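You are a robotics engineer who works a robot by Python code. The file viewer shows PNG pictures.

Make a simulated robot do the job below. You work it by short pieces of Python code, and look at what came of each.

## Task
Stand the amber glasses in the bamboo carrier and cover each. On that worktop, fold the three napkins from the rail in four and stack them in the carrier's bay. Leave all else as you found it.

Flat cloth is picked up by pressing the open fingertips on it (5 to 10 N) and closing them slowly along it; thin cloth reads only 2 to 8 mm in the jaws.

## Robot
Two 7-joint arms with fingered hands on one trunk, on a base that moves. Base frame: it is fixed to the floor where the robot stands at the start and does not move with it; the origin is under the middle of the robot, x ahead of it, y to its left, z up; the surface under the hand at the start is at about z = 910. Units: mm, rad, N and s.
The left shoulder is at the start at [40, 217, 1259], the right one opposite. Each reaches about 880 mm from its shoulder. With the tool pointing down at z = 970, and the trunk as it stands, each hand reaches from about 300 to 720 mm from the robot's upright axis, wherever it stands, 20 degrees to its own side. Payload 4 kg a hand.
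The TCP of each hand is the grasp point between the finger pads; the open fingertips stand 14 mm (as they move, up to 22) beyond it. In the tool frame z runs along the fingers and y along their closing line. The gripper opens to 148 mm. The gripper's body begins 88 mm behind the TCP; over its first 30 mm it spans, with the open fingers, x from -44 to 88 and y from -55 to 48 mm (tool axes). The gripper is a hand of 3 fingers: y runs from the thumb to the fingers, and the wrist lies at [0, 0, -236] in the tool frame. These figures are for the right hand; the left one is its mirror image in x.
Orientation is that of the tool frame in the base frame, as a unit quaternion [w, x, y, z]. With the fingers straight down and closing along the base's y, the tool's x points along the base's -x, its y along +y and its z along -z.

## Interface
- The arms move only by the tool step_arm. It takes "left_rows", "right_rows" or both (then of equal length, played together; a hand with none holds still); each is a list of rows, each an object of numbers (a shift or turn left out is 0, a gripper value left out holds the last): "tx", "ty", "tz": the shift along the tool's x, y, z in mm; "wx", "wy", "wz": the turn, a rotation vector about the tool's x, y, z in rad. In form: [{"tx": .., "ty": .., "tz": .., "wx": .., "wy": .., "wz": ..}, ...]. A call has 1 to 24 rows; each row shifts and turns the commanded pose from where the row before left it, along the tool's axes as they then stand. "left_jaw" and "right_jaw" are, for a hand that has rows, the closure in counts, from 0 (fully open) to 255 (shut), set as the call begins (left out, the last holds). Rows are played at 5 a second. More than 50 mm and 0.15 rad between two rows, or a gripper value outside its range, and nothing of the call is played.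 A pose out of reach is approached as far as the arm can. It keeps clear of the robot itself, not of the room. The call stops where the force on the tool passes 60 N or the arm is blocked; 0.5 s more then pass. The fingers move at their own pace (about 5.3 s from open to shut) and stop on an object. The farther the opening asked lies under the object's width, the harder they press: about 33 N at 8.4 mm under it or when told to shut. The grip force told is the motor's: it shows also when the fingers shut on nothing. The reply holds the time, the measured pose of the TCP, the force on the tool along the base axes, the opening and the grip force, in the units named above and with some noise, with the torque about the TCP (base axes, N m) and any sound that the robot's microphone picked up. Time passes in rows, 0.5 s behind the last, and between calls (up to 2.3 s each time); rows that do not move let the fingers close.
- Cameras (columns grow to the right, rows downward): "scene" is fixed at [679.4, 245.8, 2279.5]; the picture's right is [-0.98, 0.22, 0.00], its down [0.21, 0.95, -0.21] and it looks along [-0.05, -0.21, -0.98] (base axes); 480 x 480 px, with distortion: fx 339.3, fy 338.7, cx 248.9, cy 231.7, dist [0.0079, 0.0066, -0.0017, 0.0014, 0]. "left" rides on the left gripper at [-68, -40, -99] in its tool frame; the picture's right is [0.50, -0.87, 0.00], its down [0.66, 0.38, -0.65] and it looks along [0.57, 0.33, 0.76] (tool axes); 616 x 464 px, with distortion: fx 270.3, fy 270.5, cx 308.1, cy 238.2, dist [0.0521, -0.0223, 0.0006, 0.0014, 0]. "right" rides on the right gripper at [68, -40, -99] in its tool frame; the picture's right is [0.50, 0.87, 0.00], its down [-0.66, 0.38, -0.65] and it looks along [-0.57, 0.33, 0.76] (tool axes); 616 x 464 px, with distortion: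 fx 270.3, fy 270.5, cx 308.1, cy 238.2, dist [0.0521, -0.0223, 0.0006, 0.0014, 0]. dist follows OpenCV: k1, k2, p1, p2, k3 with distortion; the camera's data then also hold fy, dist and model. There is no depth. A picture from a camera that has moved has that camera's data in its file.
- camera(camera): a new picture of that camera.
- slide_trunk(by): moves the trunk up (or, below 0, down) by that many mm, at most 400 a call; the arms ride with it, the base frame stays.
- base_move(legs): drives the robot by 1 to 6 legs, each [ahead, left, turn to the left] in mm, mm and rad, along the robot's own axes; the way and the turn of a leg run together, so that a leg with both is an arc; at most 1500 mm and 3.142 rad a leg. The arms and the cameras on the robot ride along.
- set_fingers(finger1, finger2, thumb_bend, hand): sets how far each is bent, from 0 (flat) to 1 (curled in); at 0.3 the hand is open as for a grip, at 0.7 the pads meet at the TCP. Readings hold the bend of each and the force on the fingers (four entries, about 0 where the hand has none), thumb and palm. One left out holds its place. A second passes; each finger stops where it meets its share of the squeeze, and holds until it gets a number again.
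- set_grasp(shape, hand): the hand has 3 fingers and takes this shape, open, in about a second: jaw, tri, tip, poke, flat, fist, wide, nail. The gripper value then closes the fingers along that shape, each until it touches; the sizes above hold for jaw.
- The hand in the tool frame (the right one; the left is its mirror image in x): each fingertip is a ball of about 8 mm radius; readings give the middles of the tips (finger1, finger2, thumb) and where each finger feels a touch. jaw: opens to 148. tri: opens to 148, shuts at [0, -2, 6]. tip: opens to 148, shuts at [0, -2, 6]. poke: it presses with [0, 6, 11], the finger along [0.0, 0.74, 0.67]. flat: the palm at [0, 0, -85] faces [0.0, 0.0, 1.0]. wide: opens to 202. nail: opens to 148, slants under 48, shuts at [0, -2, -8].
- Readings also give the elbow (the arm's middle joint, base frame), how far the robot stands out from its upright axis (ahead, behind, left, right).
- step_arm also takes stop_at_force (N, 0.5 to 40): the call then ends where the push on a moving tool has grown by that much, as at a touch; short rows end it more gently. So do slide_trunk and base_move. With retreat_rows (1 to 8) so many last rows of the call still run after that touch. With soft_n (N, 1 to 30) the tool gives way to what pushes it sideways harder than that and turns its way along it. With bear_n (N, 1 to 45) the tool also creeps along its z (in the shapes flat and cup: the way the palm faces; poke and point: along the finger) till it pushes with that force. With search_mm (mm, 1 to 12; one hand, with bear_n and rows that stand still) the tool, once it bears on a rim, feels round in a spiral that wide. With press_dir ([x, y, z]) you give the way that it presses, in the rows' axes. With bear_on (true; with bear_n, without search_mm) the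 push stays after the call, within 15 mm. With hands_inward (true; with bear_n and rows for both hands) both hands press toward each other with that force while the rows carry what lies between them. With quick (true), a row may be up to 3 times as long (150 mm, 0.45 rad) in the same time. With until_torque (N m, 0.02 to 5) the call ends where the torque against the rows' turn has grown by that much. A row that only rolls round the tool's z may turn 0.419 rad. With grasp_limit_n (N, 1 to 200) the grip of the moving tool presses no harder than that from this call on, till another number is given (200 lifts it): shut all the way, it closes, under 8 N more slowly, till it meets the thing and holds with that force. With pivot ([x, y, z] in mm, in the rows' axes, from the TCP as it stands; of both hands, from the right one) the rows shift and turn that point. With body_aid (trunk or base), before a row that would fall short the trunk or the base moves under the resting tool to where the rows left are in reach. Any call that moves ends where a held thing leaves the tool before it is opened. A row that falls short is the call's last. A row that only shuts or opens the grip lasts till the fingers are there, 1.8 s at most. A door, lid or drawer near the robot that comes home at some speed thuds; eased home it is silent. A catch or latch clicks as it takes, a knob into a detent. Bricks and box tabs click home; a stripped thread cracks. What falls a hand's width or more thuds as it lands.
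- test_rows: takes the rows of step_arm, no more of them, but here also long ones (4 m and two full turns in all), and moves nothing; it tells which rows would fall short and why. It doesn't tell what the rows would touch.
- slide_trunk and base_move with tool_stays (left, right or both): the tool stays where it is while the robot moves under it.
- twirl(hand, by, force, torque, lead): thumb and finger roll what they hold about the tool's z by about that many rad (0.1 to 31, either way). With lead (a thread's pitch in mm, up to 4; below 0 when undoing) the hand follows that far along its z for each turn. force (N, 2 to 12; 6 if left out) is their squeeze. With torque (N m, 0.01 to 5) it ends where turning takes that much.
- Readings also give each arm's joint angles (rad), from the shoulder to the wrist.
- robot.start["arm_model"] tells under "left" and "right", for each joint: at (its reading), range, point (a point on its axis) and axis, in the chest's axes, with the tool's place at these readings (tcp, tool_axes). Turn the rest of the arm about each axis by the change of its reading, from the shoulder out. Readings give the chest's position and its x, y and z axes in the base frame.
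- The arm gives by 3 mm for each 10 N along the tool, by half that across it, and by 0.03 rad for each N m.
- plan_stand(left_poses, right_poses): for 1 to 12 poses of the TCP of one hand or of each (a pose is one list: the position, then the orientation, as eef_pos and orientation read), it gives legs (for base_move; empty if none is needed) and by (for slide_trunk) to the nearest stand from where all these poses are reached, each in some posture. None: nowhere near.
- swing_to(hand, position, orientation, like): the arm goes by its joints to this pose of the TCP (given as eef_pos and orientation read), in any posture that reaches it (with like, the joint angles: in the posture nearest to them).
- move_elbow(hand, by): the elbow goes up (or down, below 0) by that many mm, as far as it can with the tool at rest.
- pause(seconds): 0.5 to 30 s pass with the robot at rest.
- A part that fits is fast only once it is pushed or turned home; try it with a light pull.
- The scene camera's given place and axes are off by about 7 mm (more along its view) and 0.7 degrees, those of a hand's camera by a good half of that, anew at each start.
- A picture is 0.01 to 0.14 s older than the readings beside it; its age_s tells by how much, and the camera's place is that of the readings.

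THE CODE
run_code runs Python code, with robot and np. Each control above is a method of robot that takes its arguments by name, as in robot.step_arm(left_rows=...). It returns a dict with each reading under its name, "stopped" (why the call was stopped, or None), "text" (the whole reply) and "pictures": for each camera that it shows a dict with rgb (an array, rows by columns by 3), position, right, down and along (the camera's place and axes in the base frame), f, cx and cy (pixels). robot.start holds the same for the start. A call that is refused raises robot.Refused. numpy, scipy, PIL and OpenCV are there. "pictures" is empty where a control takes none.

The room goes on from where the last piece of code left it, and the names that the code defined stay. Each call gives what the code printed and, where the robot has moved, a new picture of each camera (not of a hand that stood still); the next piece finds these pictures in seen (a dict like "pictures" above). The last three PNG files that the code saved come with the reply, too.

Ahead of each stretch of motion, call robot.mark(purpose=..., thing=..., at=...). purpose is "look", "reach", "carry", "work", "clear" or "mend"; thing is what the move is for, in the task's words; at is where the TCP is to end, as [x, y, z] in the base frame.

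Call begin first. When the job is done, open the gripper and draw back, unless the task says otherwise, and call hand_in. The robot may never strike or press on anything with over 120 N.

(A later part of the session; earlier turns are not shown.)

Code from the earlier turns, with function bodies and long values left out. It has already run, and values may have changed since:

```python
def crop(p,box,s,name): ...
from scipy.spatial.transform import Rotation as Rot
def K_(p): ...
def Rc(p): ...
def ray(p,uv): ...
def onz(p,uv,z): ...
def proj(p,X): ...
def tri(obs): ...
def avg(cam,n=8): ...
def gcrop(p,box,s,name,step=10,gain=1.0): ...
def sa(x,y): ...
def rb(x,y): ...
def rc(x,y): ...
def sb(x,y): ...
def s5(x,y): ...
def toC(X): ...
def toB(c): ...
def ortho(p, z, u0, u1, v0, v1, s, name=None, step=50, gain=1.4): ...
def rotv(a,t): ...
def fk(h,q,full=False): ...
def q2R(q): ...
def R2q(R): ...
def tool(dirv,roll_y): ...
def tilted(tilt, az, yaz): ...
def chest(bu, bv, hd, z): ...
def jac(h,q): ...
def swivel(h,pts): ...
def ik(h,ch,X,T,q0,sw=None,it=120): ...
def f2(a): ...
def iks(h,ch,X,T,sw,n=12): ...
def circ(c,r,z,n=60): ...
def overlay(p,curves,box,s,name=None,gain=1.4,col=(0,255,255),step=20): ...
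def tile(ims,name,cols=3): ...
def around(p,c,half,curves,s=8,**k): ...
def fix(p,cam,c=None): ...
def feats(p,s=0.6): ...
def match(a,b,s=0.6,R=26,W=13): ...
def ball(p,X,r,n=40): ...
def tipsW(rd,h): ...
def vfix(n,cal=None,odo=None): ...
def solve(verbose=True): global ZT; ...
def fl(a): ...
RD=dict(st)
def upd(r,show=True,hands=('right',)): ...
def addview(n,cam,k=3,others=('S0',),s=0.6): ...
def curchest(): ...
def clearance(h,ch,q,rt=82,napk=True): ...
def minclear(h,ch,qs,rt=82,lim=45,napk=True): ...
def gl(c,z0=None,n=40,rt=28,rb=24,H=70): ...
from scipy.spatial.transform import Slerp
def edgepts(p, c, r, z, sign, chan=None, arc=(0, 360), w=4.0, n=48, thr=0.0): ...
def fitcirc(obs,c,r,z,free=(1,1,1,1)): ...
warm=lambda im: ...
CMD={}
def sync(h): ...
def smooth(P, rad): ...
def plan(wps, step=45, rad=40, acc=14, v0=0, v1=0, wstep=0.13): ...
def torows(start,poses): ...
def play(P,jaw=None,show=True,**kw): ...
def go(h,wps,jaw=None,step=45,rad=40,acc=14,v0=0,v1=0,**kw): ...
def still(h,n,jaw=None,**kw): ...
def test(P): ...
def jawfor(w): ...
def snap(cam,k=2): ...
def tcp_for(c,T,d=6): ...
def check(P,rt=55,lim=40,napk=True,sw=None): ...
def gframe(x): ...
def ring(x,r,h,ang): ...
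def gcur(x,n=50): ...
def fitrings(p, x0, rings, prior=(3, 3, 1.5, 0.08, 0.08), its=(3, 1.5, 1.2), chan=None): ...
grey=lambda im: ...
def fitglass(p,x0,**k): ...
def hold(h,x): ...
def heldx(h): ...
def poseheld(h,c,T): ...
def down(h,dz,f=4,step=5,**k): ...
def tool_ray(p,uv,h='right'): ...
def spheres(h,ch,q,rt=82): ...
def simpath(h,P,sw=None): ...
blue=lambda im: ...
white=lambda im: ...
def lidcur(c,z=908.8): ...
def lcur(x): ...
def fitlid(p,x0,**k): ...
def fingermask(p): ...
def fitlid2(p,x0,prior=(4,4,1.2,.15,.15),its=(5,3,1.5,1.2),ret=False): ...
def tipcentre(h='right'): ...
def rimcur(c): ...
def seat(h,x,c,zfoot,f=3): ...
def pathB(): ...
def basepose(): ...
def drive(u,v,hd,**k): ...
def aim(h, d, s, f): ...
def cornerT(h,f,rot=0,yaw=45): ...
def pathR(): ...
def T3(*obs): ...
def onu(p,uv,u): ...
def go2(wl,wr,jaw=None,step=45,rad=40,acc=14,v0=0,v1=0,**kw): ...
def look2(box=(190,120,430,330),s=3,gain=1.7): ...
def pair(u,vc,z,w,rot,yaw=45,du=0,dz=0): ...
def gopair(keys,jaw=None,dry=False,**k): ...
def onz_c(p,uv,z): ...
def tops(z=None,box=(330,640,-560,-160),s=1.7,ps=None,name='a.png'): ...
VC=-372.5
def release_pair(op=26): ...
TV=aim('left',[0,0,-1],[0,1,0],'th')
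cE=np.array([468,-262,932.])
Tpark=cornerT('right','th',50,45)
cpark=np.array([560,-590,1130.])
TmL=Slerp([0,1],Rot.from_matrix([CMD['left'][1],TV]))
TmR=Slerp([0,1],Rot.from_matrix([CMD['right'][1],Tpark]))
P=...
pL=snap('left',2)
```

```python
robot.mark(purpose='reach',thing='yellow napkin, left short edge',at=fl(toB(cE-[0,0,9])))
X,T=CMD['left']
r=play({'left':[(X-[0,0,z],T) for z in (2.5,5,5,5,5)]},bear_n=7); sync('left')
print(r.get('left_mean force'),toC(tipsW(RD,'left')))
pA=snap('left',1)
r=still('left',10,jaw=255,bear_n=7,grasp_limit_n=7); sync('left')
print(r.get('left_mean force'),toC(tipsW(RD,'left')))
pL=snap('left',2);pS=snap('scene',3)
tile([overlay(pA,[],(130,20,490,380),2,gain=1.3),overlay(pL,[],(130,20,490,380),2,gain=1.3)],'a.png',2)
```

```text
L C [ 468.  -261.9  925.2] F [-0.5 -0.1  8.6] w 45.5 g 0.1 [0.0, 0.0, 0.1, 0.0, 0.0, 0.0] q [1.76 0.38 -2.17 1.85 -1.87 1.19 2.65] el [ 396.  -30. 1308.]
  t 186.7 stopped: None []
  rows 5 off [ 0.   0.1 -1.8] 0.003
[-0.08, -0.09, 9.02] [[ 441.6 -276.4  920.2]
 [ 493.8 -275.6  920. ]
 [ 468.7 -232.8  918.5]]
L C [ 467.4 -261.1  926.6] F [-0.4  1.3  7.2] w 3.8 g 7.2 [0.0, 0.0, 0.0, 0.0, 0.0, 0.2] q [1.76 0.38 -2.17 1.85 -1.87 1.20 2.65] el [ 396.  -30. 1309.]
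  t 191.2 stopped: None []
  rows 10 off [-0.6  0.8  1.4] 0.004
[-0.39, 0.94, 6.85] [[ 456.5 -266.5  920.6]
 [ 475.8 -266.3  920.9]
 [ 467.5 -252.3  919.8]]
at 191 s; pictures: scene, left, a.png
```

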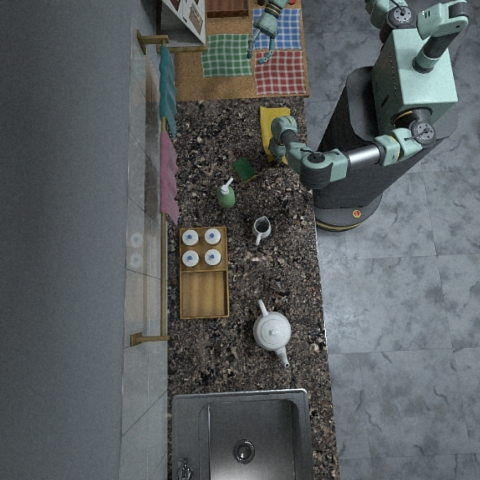

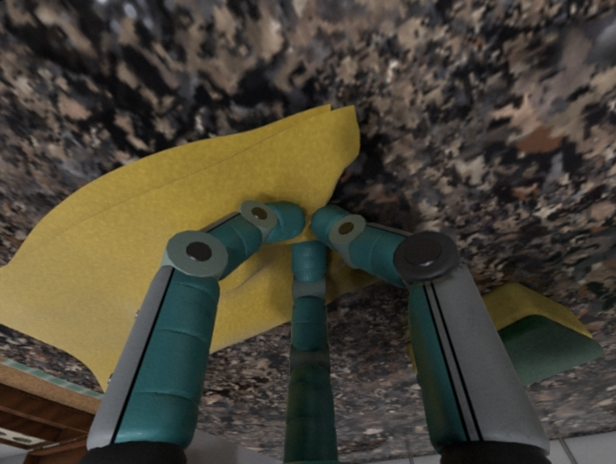

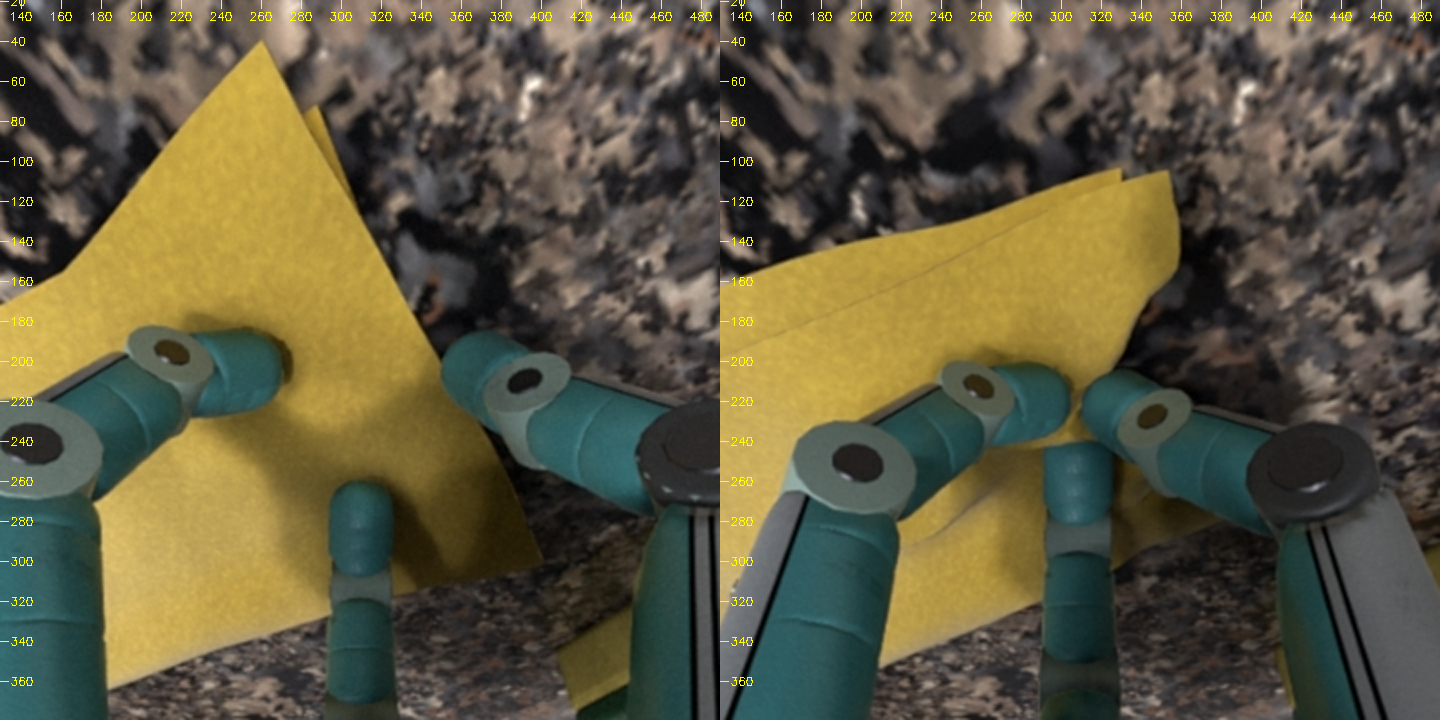

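```python
overlay(pL,[],(220,150,400,320),6,'a.png',gain=1.6,step=10)
tops(ps=(pL,pS),name='b.png')
```

```text
at 191 s; pictures: a.png, b.png
```

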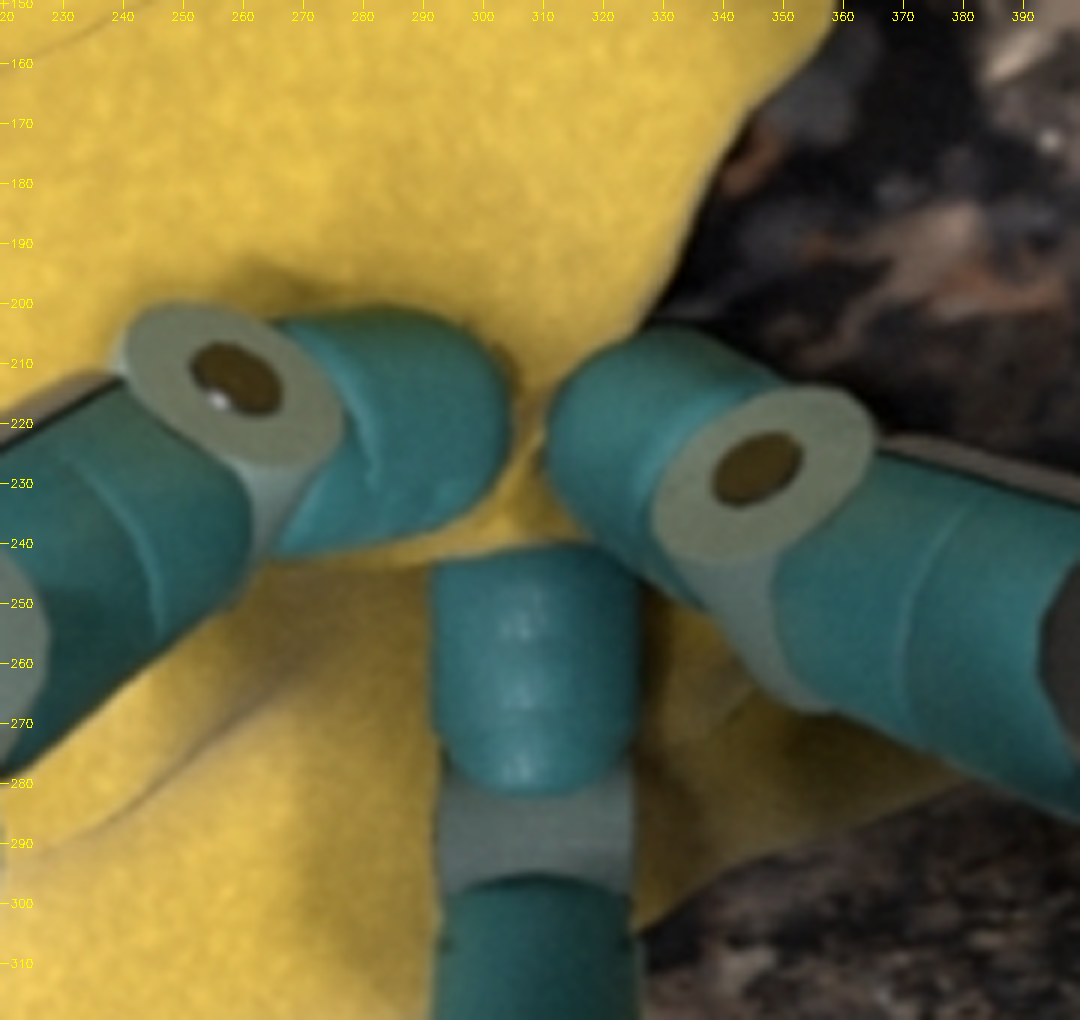

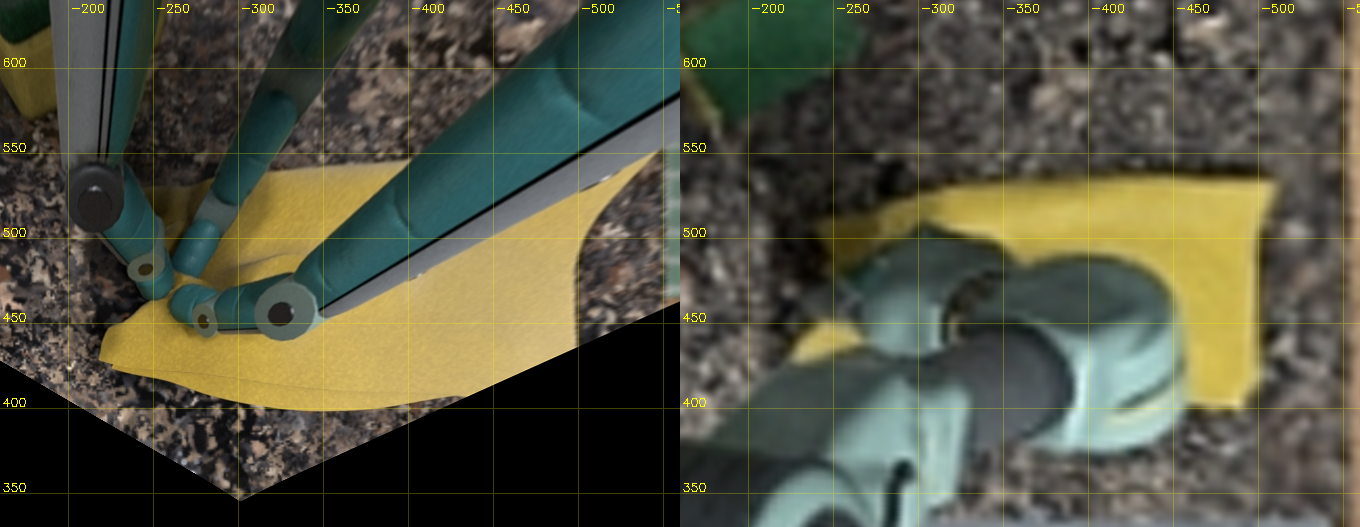

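```python
robot.mark(purpose='work',thing='yellow napkin, second fold',at=fl(toB([467,-464,941])))
r=go('left',[([467,-266,950],TV),([467,-300,990],TV)],jaw=255,grasp_limit_n=15,step=14,rad=15,acc=4)
pL=snap('left',1);pS=snap('scene',3);pR=snap('right',1)
tile([overlay(pL,[],(0,0,616,464),1.5,gain=1.3,step=40),overlay(pR,[],(400,0,616,120),2.4,gain=1.5)],'a.png',2)
tops(ps=(pL,pS),name='b.png')
```

```text
L C [ 467.2 -299.7  986.9] F [ 0.1  0.  -0.3] w 3.8 g 15.2 [0.0, 0.0, 0.0, 0.0, 0.1, 0.1] q [1.86 0.31 -2.08 1.85 -1.77 1.30 2.63] el [ 395.  -56. 1346.]
  t 193.4 stopped: None []
  rows 9 off [ 0.2  0.3 -3.1] 0.005
at 194 s; pictures: scene, left, a.png, b.png
```

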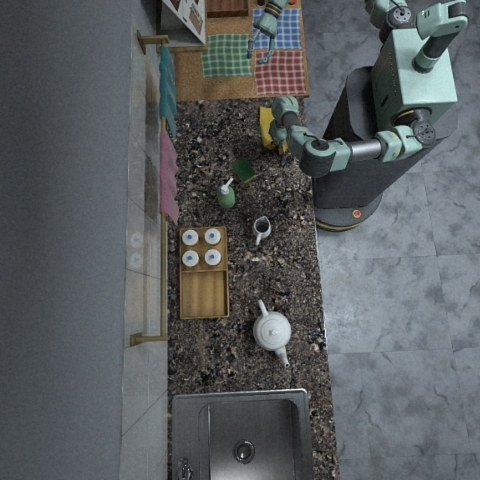

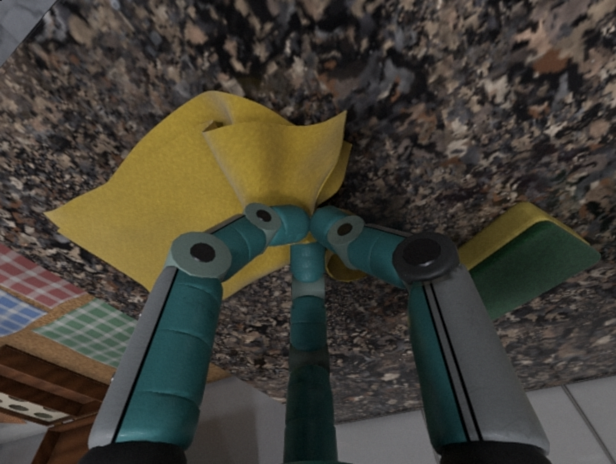

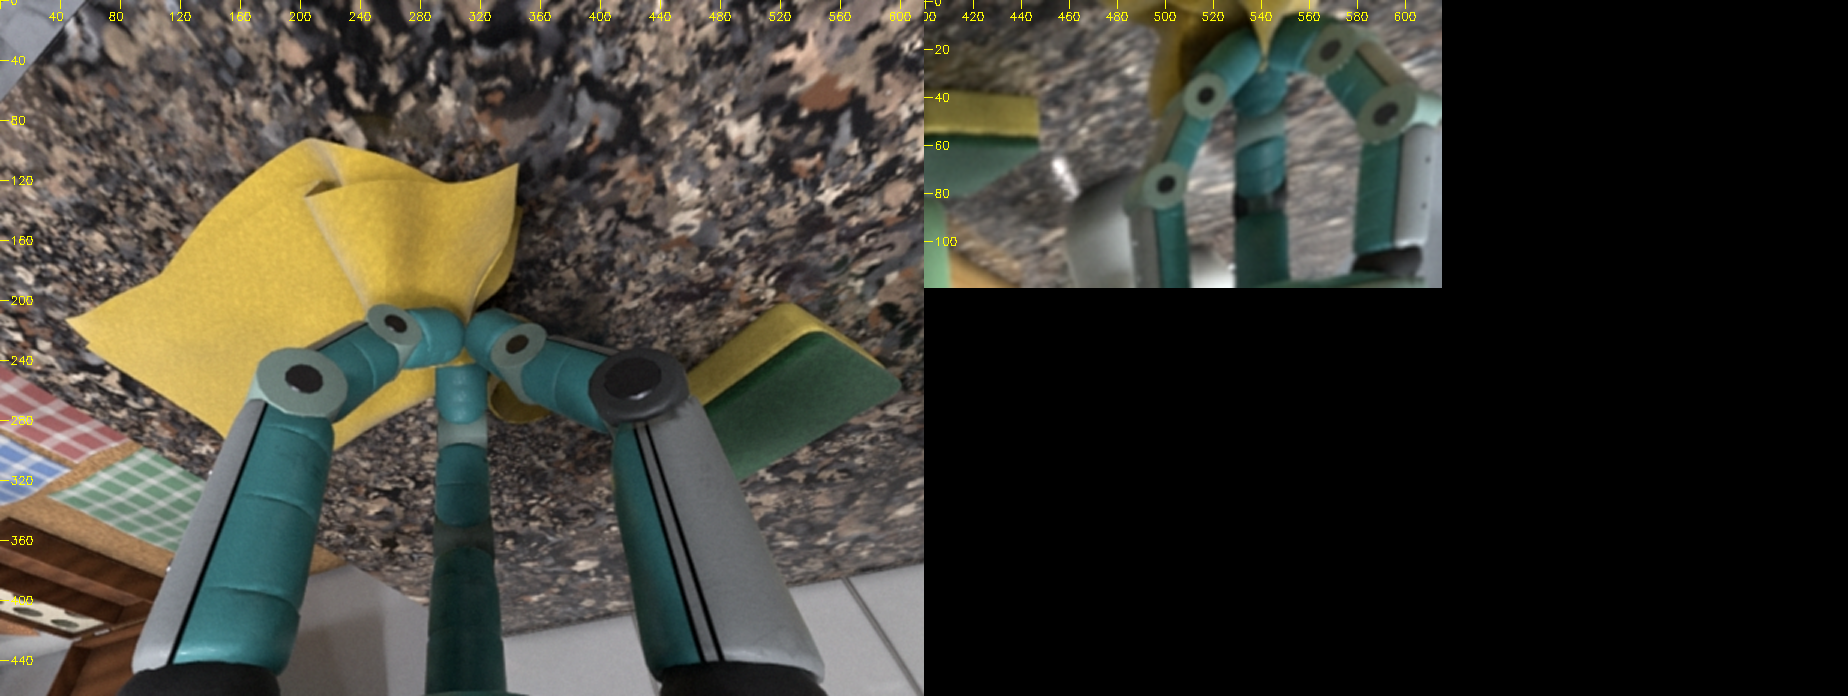

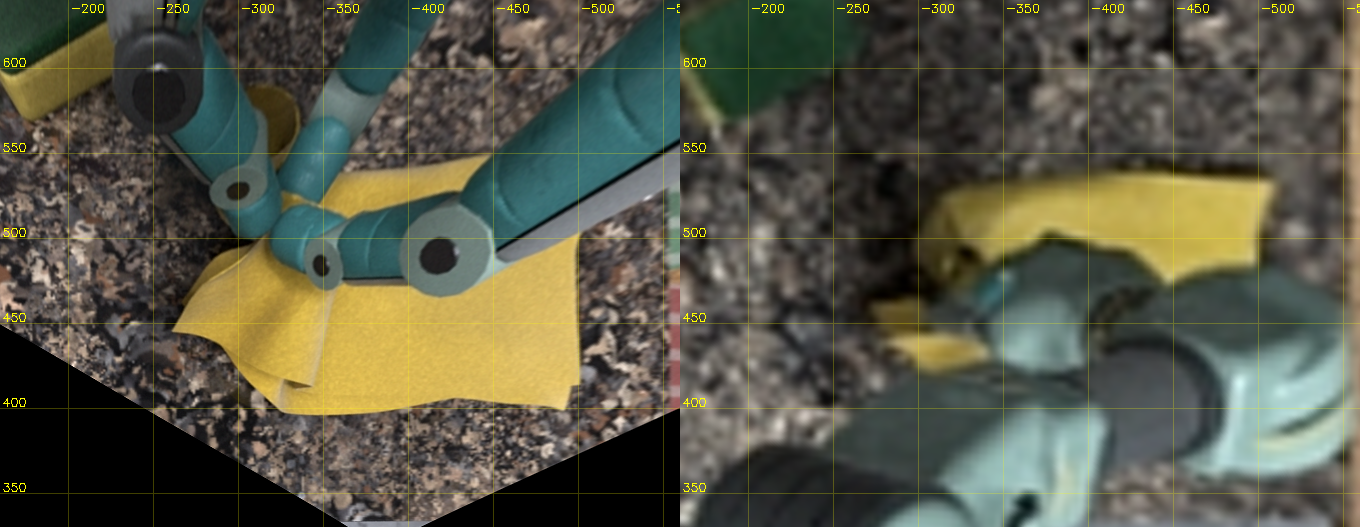

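```python
robot.mark(purpose='mend',thing='yellow napkin, gathered edge laid back flat',at=fl(toB([467,-261,926])))
sync('left')
r=go('left',[([467,-268,950],TV),([467.4,-260,930],TV)],step=14,rad=15,acc=4)
r=still('left',2,bear_n=4); sync('left')
r=still('left',6,jaw=jawfor(44),bear_n=4); sync('left')
print(toC(tipsW(RD,'left')))
pL=snap('left',1);pS=snap('scene',3)
tile([overlay(pL,[],(0,0,616,464),1.5,gain=1.3,step=40)],'a.png',2)
tops(ps=(pL,pS),name='b.png')
```

```text
L C [ 467.7 -260.5  930.2] F [ 0.3 -0.4  0.3] w 3.8 g 15.0 [0.0, 0.0, 0.0, 0.1, 0.0, 0.0] q [1.76 0.40 -2.15 1.87 -1.89 1.21 2.65] el [ 394.  -26. 1309.]
  t 195.8 stopped: None []
  rows 9 off [ 0.3 -0.5  0.2] 0.007
L C [ 467.6 -260.4  928.5] F [ 0.4 -0.1  2.6] w 4.2 g 15.2 [0.0, 0.0, 0.0, 0.0, 0.1, 0.1] q [1.76 0.40 -2.15 1.87 -1.89 1.21 2.66] el [ 394.  -26. 1307.]
  t 196.5 stopped: None []
  rows 2 off [ 0.2 -0.4 -1.5] 0.007
L C [ 467.8 -260.9  925.9] F [-0.8 -0.7  4.6] w 44.4 g 0.2 [0.0, 0.1, 0.1, 0.1, 0.1, 0.1] q [1.75 0.40 -2.15 1.86 -1.89 1.21 2.65] el [ 395.  -25. 1305.]
  t 198.5 stopped: None []
  rows 6 off [ 0.2 -0.5 -2.6] 0.003
[[ 441.9 -276.1  919.8]
 [ 494.1 -276.   919.9]
 [ 467.7 -230.7  919.8]]
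at 199 s; pictures: scene, left, a.png, b.png
```

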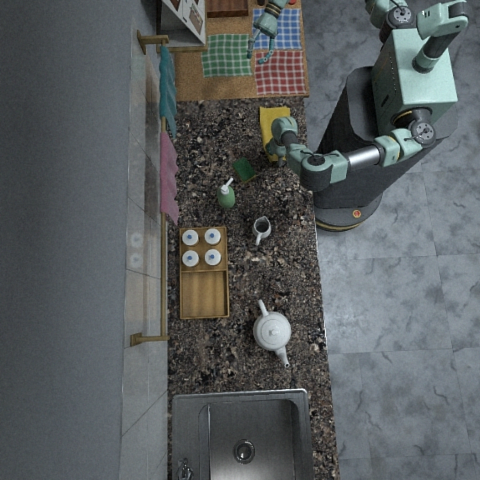

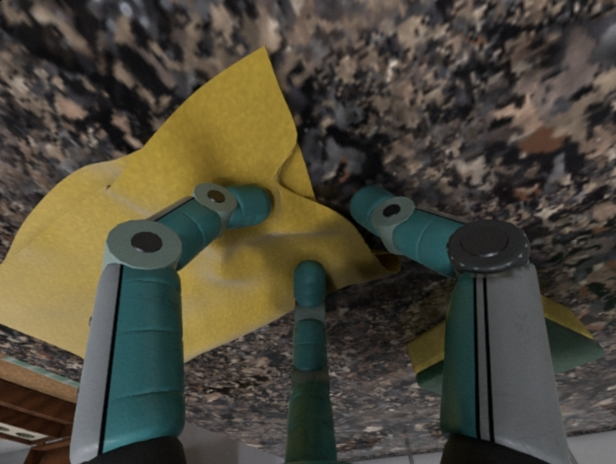

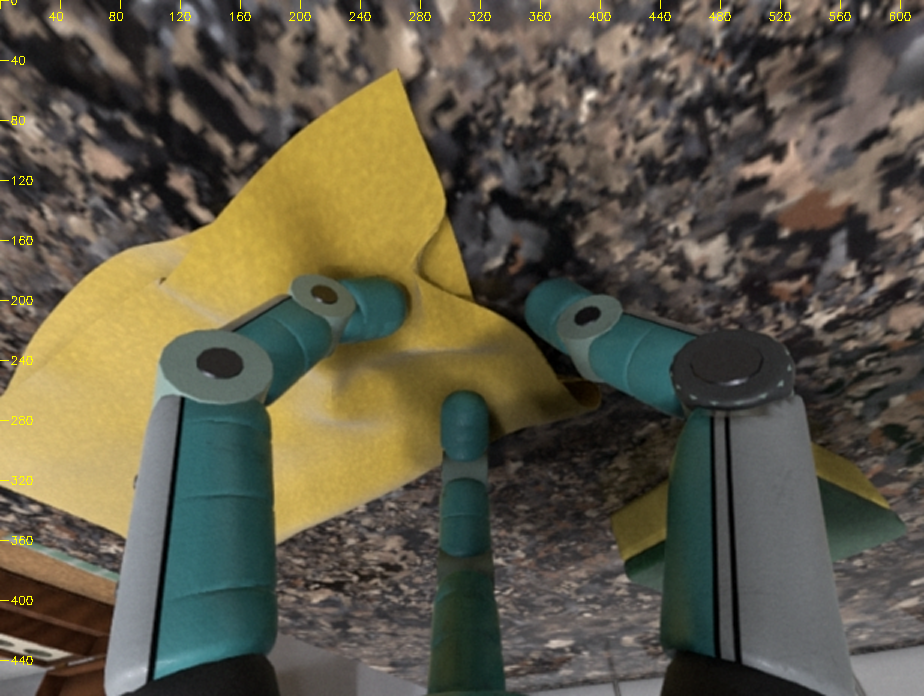

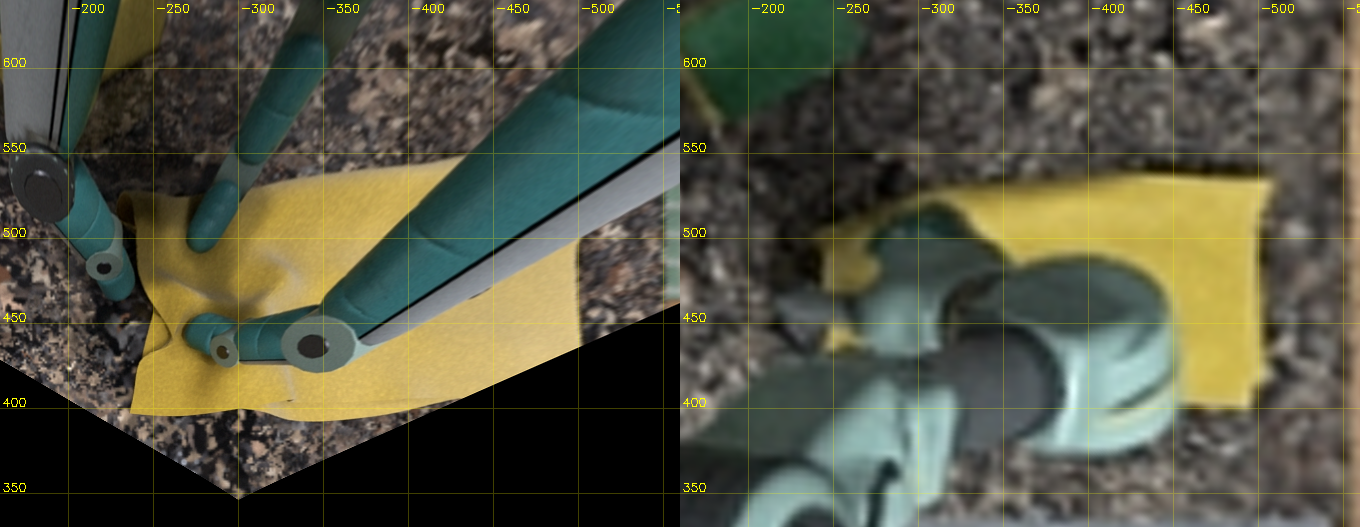

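```python
def lean(h,thaz,t=0,az=0):
    # upright tool with the thumb toward azimuth thaz, then the wrist leaned by t toward azimuth az (worktop axes)
    a=np.radians(thaz); T=aim(h,[0,0,-1],[np.cos(a),np.sin(a),0],'th'); b=np.radians(az)
    return rotv(toB(np.cross([0,0,1],[np.cos(b),np.sin(b),0])),np.radians(t))@T
def handhand(ch,ql,qr,rl=20,rr=20):
    A=spheres('left',ch,ql,rl);B=spheres('right',ch,qr,rr)
    return min((round(np.linalg.norm(a[1]-b[1])-a[2]-b[2]),a[0],b[0]) for a in A for b in B)
def check2(P,rl=20,rr=20,napk=True,q0=None):
    ch=curchest(); Q={}
    for h in('left','right'):
        q=np.array(RD[h+'_joint angles']) if q0 is None else q0[h]; Q[h]=[];em=0
        for X,T in P.get(h,[CMD[h]]*len(next(iter(P.values())))): q,e,p_,s=ik(h,ch,X,T,q,None,60); Q[h].append(q); em=max(em,e)
        print(h,'ik',round(em,1),f2(q),'max|q7|',round(max(abs(x[6]) for x in Q[h]),2),'min q6',round(min(x[5] for x in Q[h]),2),minclear(h,ch,Q[h],rl if h=='left' else rr,40,napk))
    print('hands',min(handhand(ch,a,b,rl,rr)+(i,) for i,(a,b) in enumerate(zip(Q['left'],Q['right']))))
    return {h:Q[h][-1] for h in Q}
def W2(keys): return {'left':[(toB(tcp_for(k[0],k[1])),k[1]) for k in keys],'right':[(toB(tcp_for(k[2],k[3])),k[3]) for k in keys]}
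TRv=lean('right',-90); sv=dict(CMD)
keys=[((467,-275,975),lean('left',70),(545,-580,1110),Tpark),((421,-480,920),lean('left',-15),(590,-590,1060),lean('right',-90,35,-80)),
((421,-480,928),lean('left',-15,33,180),(525,-500,975),TRv),((421,-480,928),lean('left',-15,33,180),(521,-495,920),TRv),
((421,-450,985),lean('left',-15,34,170),(521,-458,985),TRv),((421,-370,1020),lean('left',-15,38,150),(521,-370,1020),lean('right',-90,8,90)),
((421,-258,940),lean('left',-15,52,120),(521,-245,940),lean('right',-90,15,90))]
P=plan(W2(keys),step=30,rad=1); check2(P,23,23); print(test(P))
```

```text
left ik 46.1 [0.95 1.06 -1.49 2.30 -2.61 0.65 1.04] max|q7| 2.6 min q6 0.65 {}
right ik 10.3 [1.58 -0.38 -2.03 0.78 -1.90 1.81 2.15] max|q7| 2.36 min q6 0.74 {'sponge': (15, 'fing', 33)}
hands (14, 'fing', 'fing', 32)
left hand would fall short: row 21, 22, 23, 24 (row 21: joint 5 at its end (1 is at the shoulder); short by 54.0 mm and 0.175 rad; another posture of the arm reaches the last pose; with body_aid the robot looks for a place from which the rows are in reach)
left fingertips at the last pose, as now bent (base frame): [[372.0, -307.0, 916.0], [345.0, -341.0, 944.0], [395.0, -331.0, 955.0]]
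right fingertips at the last pose, as now bent (base frame): [[449.0, -311.0, 936.0], [500.0, -320.0, 936.0], [467.0, -358.0, 948.0]]
at 199 s; pictures: scene
```

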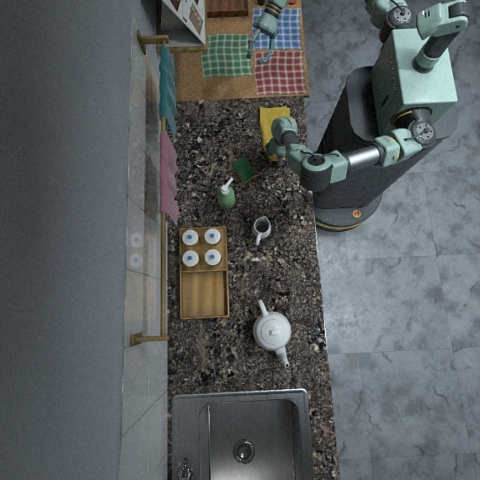

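```python
ch=curchest()
for c,t,az in [((421,-480,928),30,180),((421,-480,928),30,160),((421,-450,985),32,155),((421,-370,1020),35,130),((421,-370,1020),35,115),((421,-258,940),48,105),((421,-258,940),48,95)]:
    T=lean('left',-15,t,az); o=[]
    for sw in (80,95,110,125):
        q,e,p_,s=ik('left',ch,toB(tcp_for(c,T)),T,[1.8,.3,-2.1,1.9,-1.9,1.2,1.0],sw); o.append('%d:%s%s'%(sw,f2(q[[1,2,4,5]]),'!' if e>1 else ''))
    print(c,t,az,*o)
keys=[((467,-275,975),lean('left',70),(545,-580,1110),Tpark),((421,-480,920),lean('left',-15),(590,-590,1060),lean('right',-90,35,-80)),
((421,-480,928),lean('left',-15,31,165),(525,-500,975),TRv),((421,-480,928),lean('left',-15,31,165),(521,-495,920),TRv),
((421,-452,985),lean('left',-15,33,150),(521,-458,985),TRv),((421,-372,1020),lean('left',-15,38,122),(521,-370,1020),lean('right',-90,3,90)),
((421,-258,940),lean('left',-15,50,100),(521,-247,940),lean('right',-90,5,90))]
P=plan(W2(keys),step=30,rad=1); check2(P,23,23); print(test(P))
```

```text
(421, -480, 928) 30 180 80:[-0.12 -1.67 -2.84 2.31]! 95:[-0.15 -1.85 -2.84 2.00]! 110:[-0.22 -2.01 -2.66 1.73] 125:[-0.31 -2.15 -2.46 1.47]
(421, -480, 928) 30 160 80:[0.00 -1.67 -2.84 2.04]! 95:[-0.04 -1.86 -2.84 1.78]! 110:[-0.11 -2.02 -2.72 1.54] 125:[-0.20 -2.18 -2.59 1.31]
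(421, -450, 985) 32 155 80:[0.10 -1.57 -2.84 2.10]! 95:[0.08 -1.77 -2.84 1.82]! 110:[0.03 -1.95 -2.71 1.56] 125:[-0.06 -2.11 -2.60 1.31]
(421, -370, 1020) 35 130 80:[0.51 -1.45 -2.72 1.64] 95:[0.51 -1.72 -2.64 1.38] 110:[0.45 -1.99 -2.62 1.14] 125:[0.35 -2.22 -2.68 0.92]
(421, -370, 1020) 35 115 80:[0.58 -1.42 -2.46 1.42] 95:[0.59 -1.72 -2.38 1.14] 110:[0.53 -2.00 -2.37 0.87] 125:[0.42 -2.25 -2.46 0.63]
(421, -258, 940) 48 105 80:[0.99 -1.11 -2.04 0.93] 95:[1.03 -1.59 -1.95 0.64] 110:[0.98 -2.07 -1.95 0.35] 125:[0.85 -2.44 -2.58 0.10]
(421, -258, 940) 48 95 80:[0.96 -1.14 -1.81 1.01] 95:[1.00 -1.60 -1.61 0.72] 110:[0.95 -2.05 -1.33 0.44] 125:[0.83 -2.42 -0.66 0.20]
left ik 0.1 [1.78 0.82 -2.51 2.10 -2.67 -0.08 1.91] max|q7| 2.6 min q6 -0.08 {}
right ik 0.2 [1.61 -0.24 -1.97 1.03 -1.82 1.58 2.33] max|q7| 2.38 min q6 0.74 {'sponge': (20, 'fing', 33)}
hands (-13, 'fing', 'fing', 33)
every row is in reach
left fingertips at the last pose, as now bent (base frame): [[368.0, -307.0, 915.0], [346.0, -337.0, 951.0], [398.0, -334.0, 948.0]]
right fingertips at the last pose, as now bent (base frame): [[449.0, -313.0, 938.0], [500.0, -322.0, 938.0], [467.0, -361.0, 942.0]]
at 199 s; pictures: scene
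```

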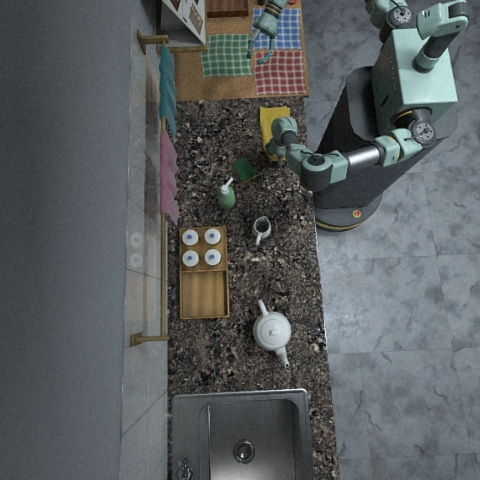

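```python
keysA=[((467,-275,975),lean('left',70),(545,-580,1110),Tpark),((421,-480,920),lean('left',-15),(590,-590,1060),lean('right',-90,35,-80)),
((421,-480,928),lean('left',-15,31,165),(525,-500,975),TRv),((421,-480,928),lean('left',-15,31,165),(521,-495,920),TRv)]
keysB=[((421,-452,985),lean('left',-15,33,150),(521,-458,985),lean('right',-90,5,0)),((421,-372,1020),lean('left',-15,36,132),(521,-370,1020),lean('right',-90,8,0)),
((421,-258,940),lean('left',-20,40,122),(521,-247,940),lean('right',-90,8,10))]
PA=plan(W2(keysA),step=30,rad=1); q1=check2(PA,9,23)
CMD['left']=PA['left'][-1];CMD['right']=PA['right'][-1]
PB=plan(W2(keysB),step=20,rad=1); q2=check2(PB,9,9,q0=q1); CMD.update(sv)
print(test({h:PA[h]+PB[h] for h in PA}))
```

```text
left ik 0.1 [1.87 -0.31 -2.27 1.97 -2.52 1.22 1.97] max|q7| 2.6 min q6 1.09 {}
right ik 0.1 [1.64 0.47 -2.01 1.65 -1.92 1.37 2.34] max|q7| 2.34 min q6 0.74 {}
hands (18, 'fing', 'fing', 20)
left ik 0.2 [1.67 0.85 -2.27 2.34 -2.84 0.67 1.54] max|q7| 2.04 min q6 0.67 {}
right ik 0.2 [1.58 -0.24 -1.95 0.87 -1.69 1.64 2.13] max|q7| 2.33 min q6 1.39 {'sponge': (26, 'fing', 17)}
hands (23, 'fing', 'fing', 8)
every row is in reach
left fingertips at the last pose, as now bent (base frame): [[373.0, -302.0, 921.0], [344.0, -340.0, 941.0], [394.0, -336.0, 954.0]]
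right fingertips at the last pose, as now bent (base frame): [[449.0, -313.0, 943.0], [500.0, -322.0, 936.0], [467.0, -362.0, 940.0]]
at 199 s; pictures: scene
```

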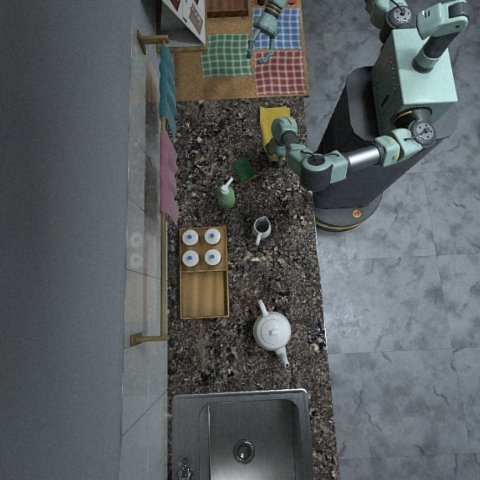

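```python
TN=lean('left',20); cN=tcp_for((437,-491,927),TN)
robot.mark(purpose='reach',thing='yellow napkin, near right corner',at=fl(toB(cN-[0,0,7])))
c0=toC(CMD['left'][0])
P=plan({'left':[(toB(c0+[0,0,42]),TV),(toB([440,-470,972]),lean('left',25)),(toB(cN),TN)]},step=35,rad=25,acc=10)
check2(P,26,30)
r=play(P,jaw=jawfor(30))
pL=snap('left',2);pS=snap('scene',3); print(toC(tipsW(RD,'left')))
overlay(pL,[ball(pL,X-[0,0,X[2]-920],8) for X in tipsW(RD,'left')],(100,0,616,400),2.4,'a.png',gain=1.3);
tops(ps=(pL,pS),name='b.png')
```

```text
left ik 0.1 [1.71 -0.20 -2.07 1.44 -1.69 1.27 1.55] max|q7| 2.63 min q6 1.21 {}
right ik 0.0 [1.49 1.19 -1.47 1.86 -1.35 0.79 1.52] max|q7| 1.52 min q6 0.79 {}
hands (57, 'wrist', 'fing', 14)
L C [ 436.6 -490.5  931.1] F [ 0.1 -0.2 -0.4] w 30.1 g 0.0 [0.1, 0.0, 0.1, 0.0, 0.0, 0.0] q [1.71 -0.20 -2.05 1.46 -1.72 1.28 1.57] el [ 402. -240. 1294.]
  t 201.9 stopped: None []
  rows 15 off [-0.4  0.5 -1.9] 0.007
[[ 419.3 -475.2  925.1]
 [ 432.4 -513.   924.9]
 [ 458.3 -482.8  925.4]]
at 202 s; pictures: scene, left, a.png, b.png
```

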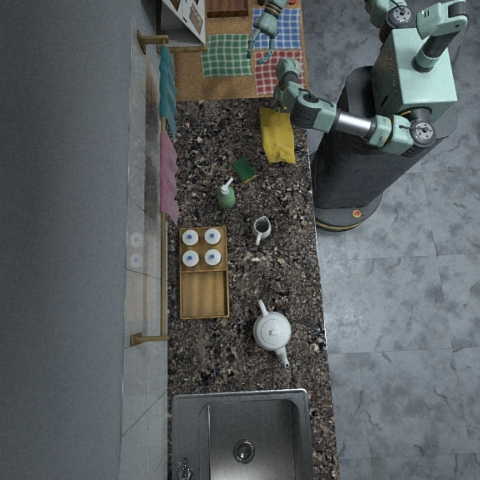

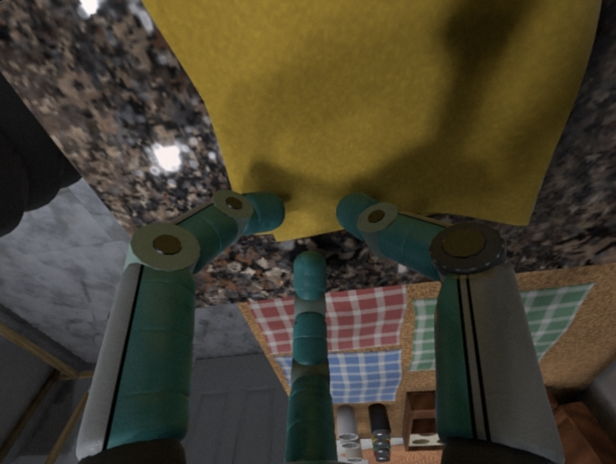

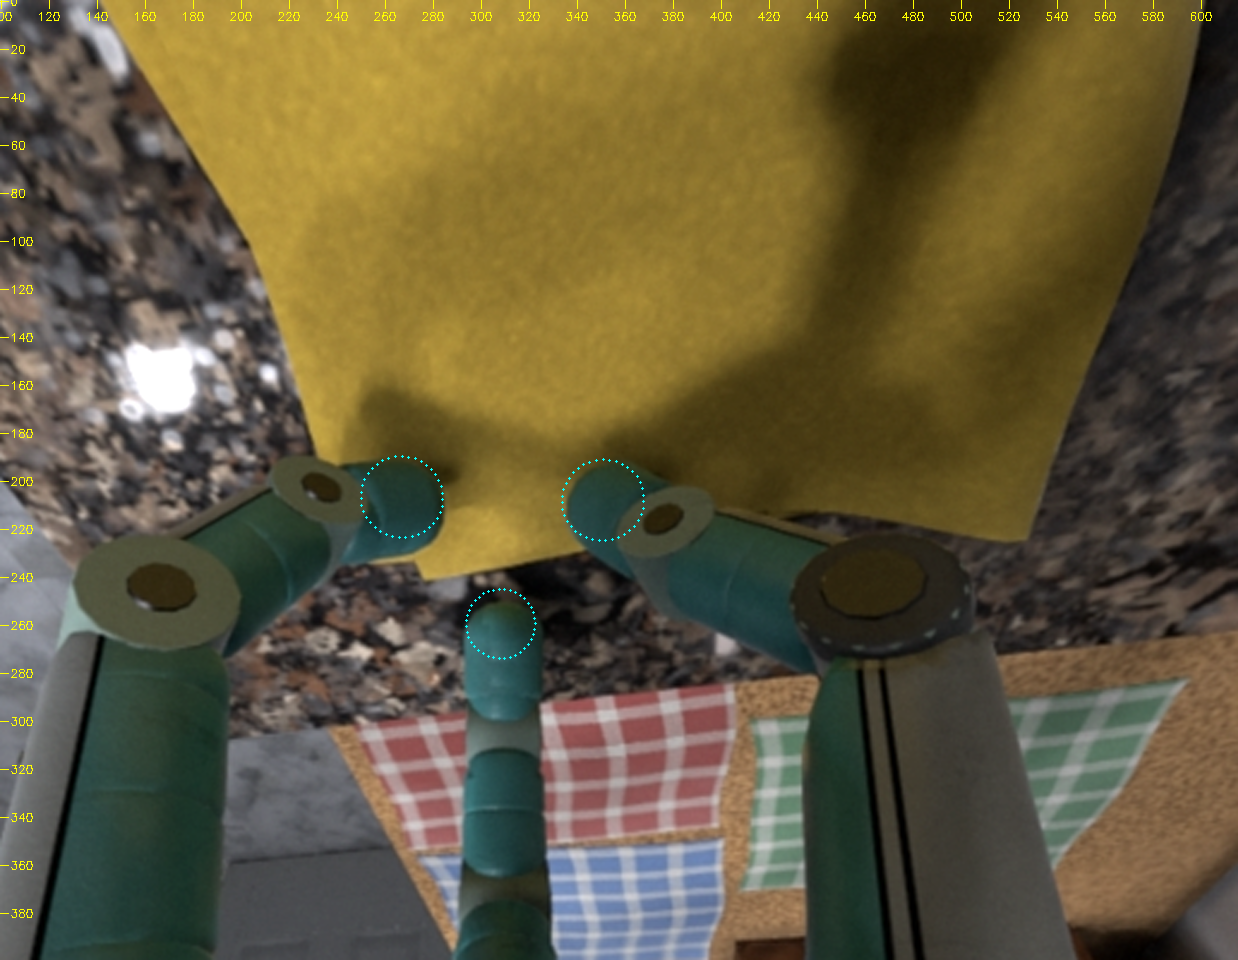

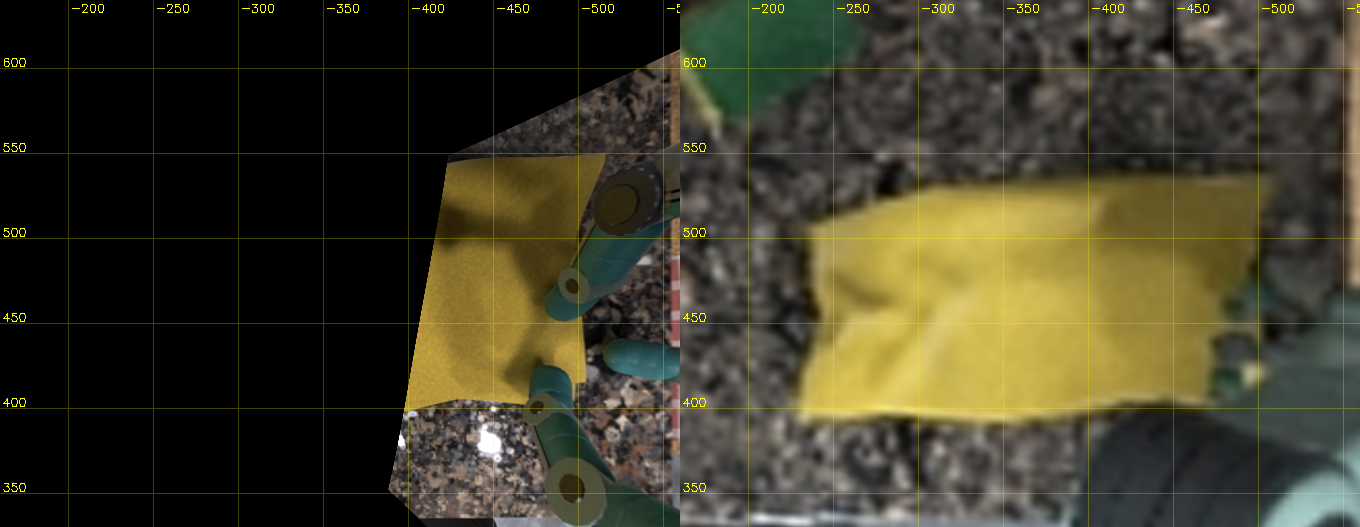

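```python
def presspinch(h,dz=3,n=7,f=7):
    X,T=CMD[h]
    r=play({h:[(X+T[:,2]*z,T) for z in (dz/2,dz,dz,dz)]},bear_n=f); sync(h)
    r=still(h,n,jaw=255,bear_n=f,grasp_limit_n=7); sync(h)
    print(toC(tipsW(RD,h))); return r
r=presspinch('left')
pL=snap('left',2)
tile([overlay(pL,[],(100,0,616,400),1.5,gain=1.4),overlay(pL,[],(220,150,400,300),4,gain=1.7)],'a.png',2)
```

```text
L C [ 437.4 -490.7  925.5] F [0.  1.6 9.2] w 31.1 g 0.0 [0.0, 0.0, 0.0, 0.1, 0.1, 0.0] q [1.70 -0.20 -2.06 1.45 -1.73 1.28 1.57] el [ 403. -242. 1289.]
  t 203.1 stopped: None []
  rows 4 off [ 0.4  0.3 -4.5] 0.01
L C [ 436.5 -491.9  926.5] F [-0.8 -0.7  7.6] w 0.0 g 7.5 [0.0, 0.1, 0.0, 0.1, 0.0, 0.0] q [1.70 -0.20 -2.06 1.45 -1.73 1.28 1.57] el [ 402. -241. 1289.]
  t 206.5 stopped: None []
  rows 7 off [-0.9 -1.2  1. ] 0.007
[[ 434.1 -486.   920.4]
 [ 437.9 -497.   919.5]
 [ 446.4 -487.7  921.5]]
at 207 s; pictures: scene, left, a.png
```

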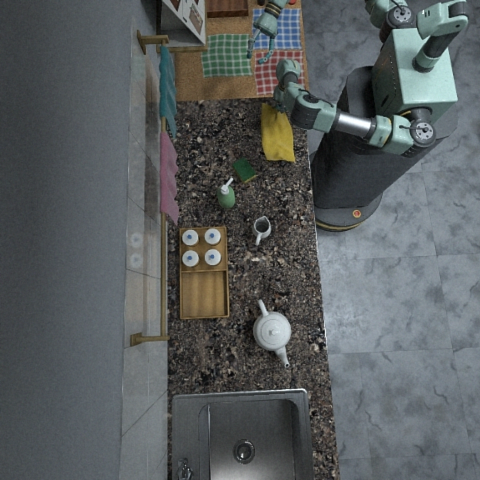

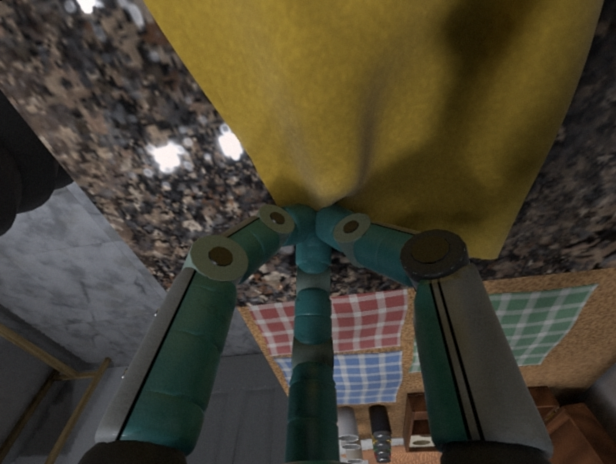

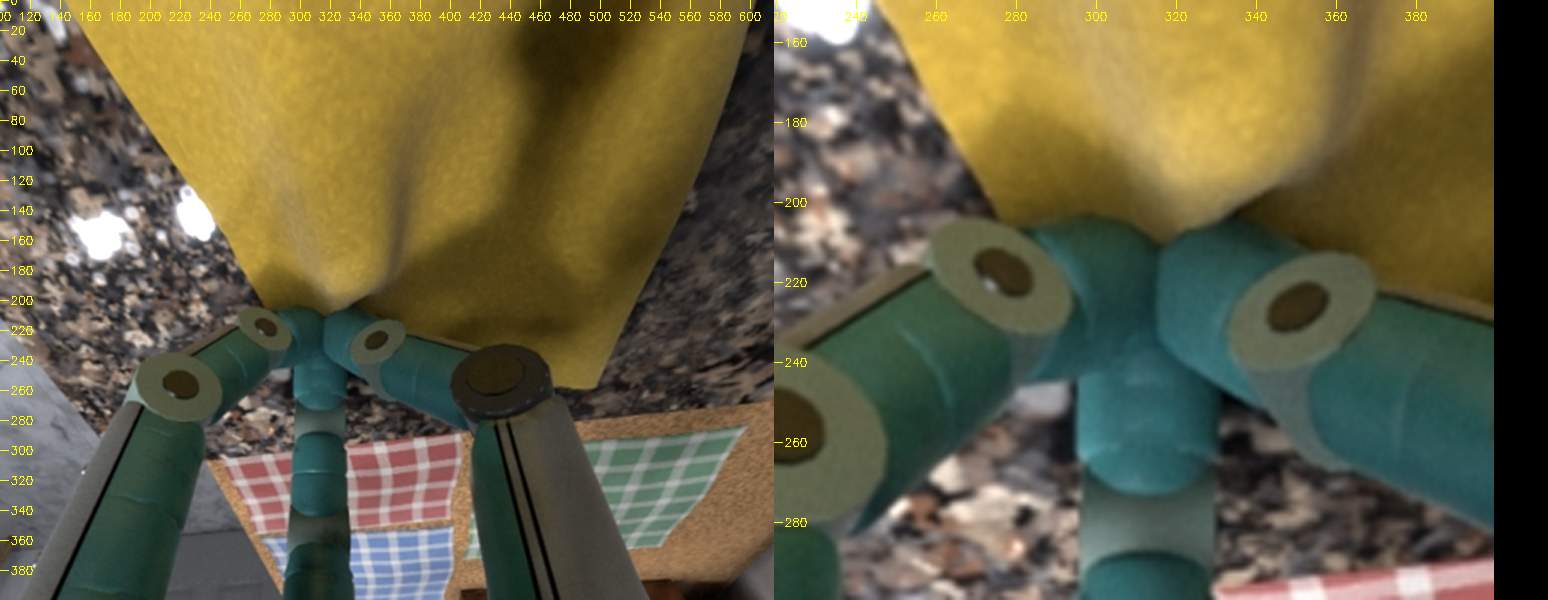

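```python
robot.mark(purpose='work',thing='yellow napkin, second fold',at=fl(toB([425,-490,940])))
TN2=lean('left',20,10,168)
r=go('left',[(tcp_for((433,-490,937),TN2),TN2)],jaw=255,grasp_limit_n=15,step=8,acc=4)
pL=snap('left',2)
tile([overlay(pL,[],(100,0,616,400),1.5,gain=1.4),overlay(pL,[],(220,150,400,300),4,gain=1.7)],'a.png',2)
```

```text
L C [ 432.7 -488.2  939.6] F [-0.  -0.3 -0.1] w 0.0 g 3.1 [0.0, 0.1, 0.0, 0.1, 0.1, 0.1] q [1.77 -0.18 -2.08 1.67 -1.94 1.20 1.88] el [ 401. -237. 1316.]
  t 208.1 stopped: None []
  rows 5 off [ 0.7  1.6 -3.3] 0.001
at 208 s; pictures: scene, left, a.png
```

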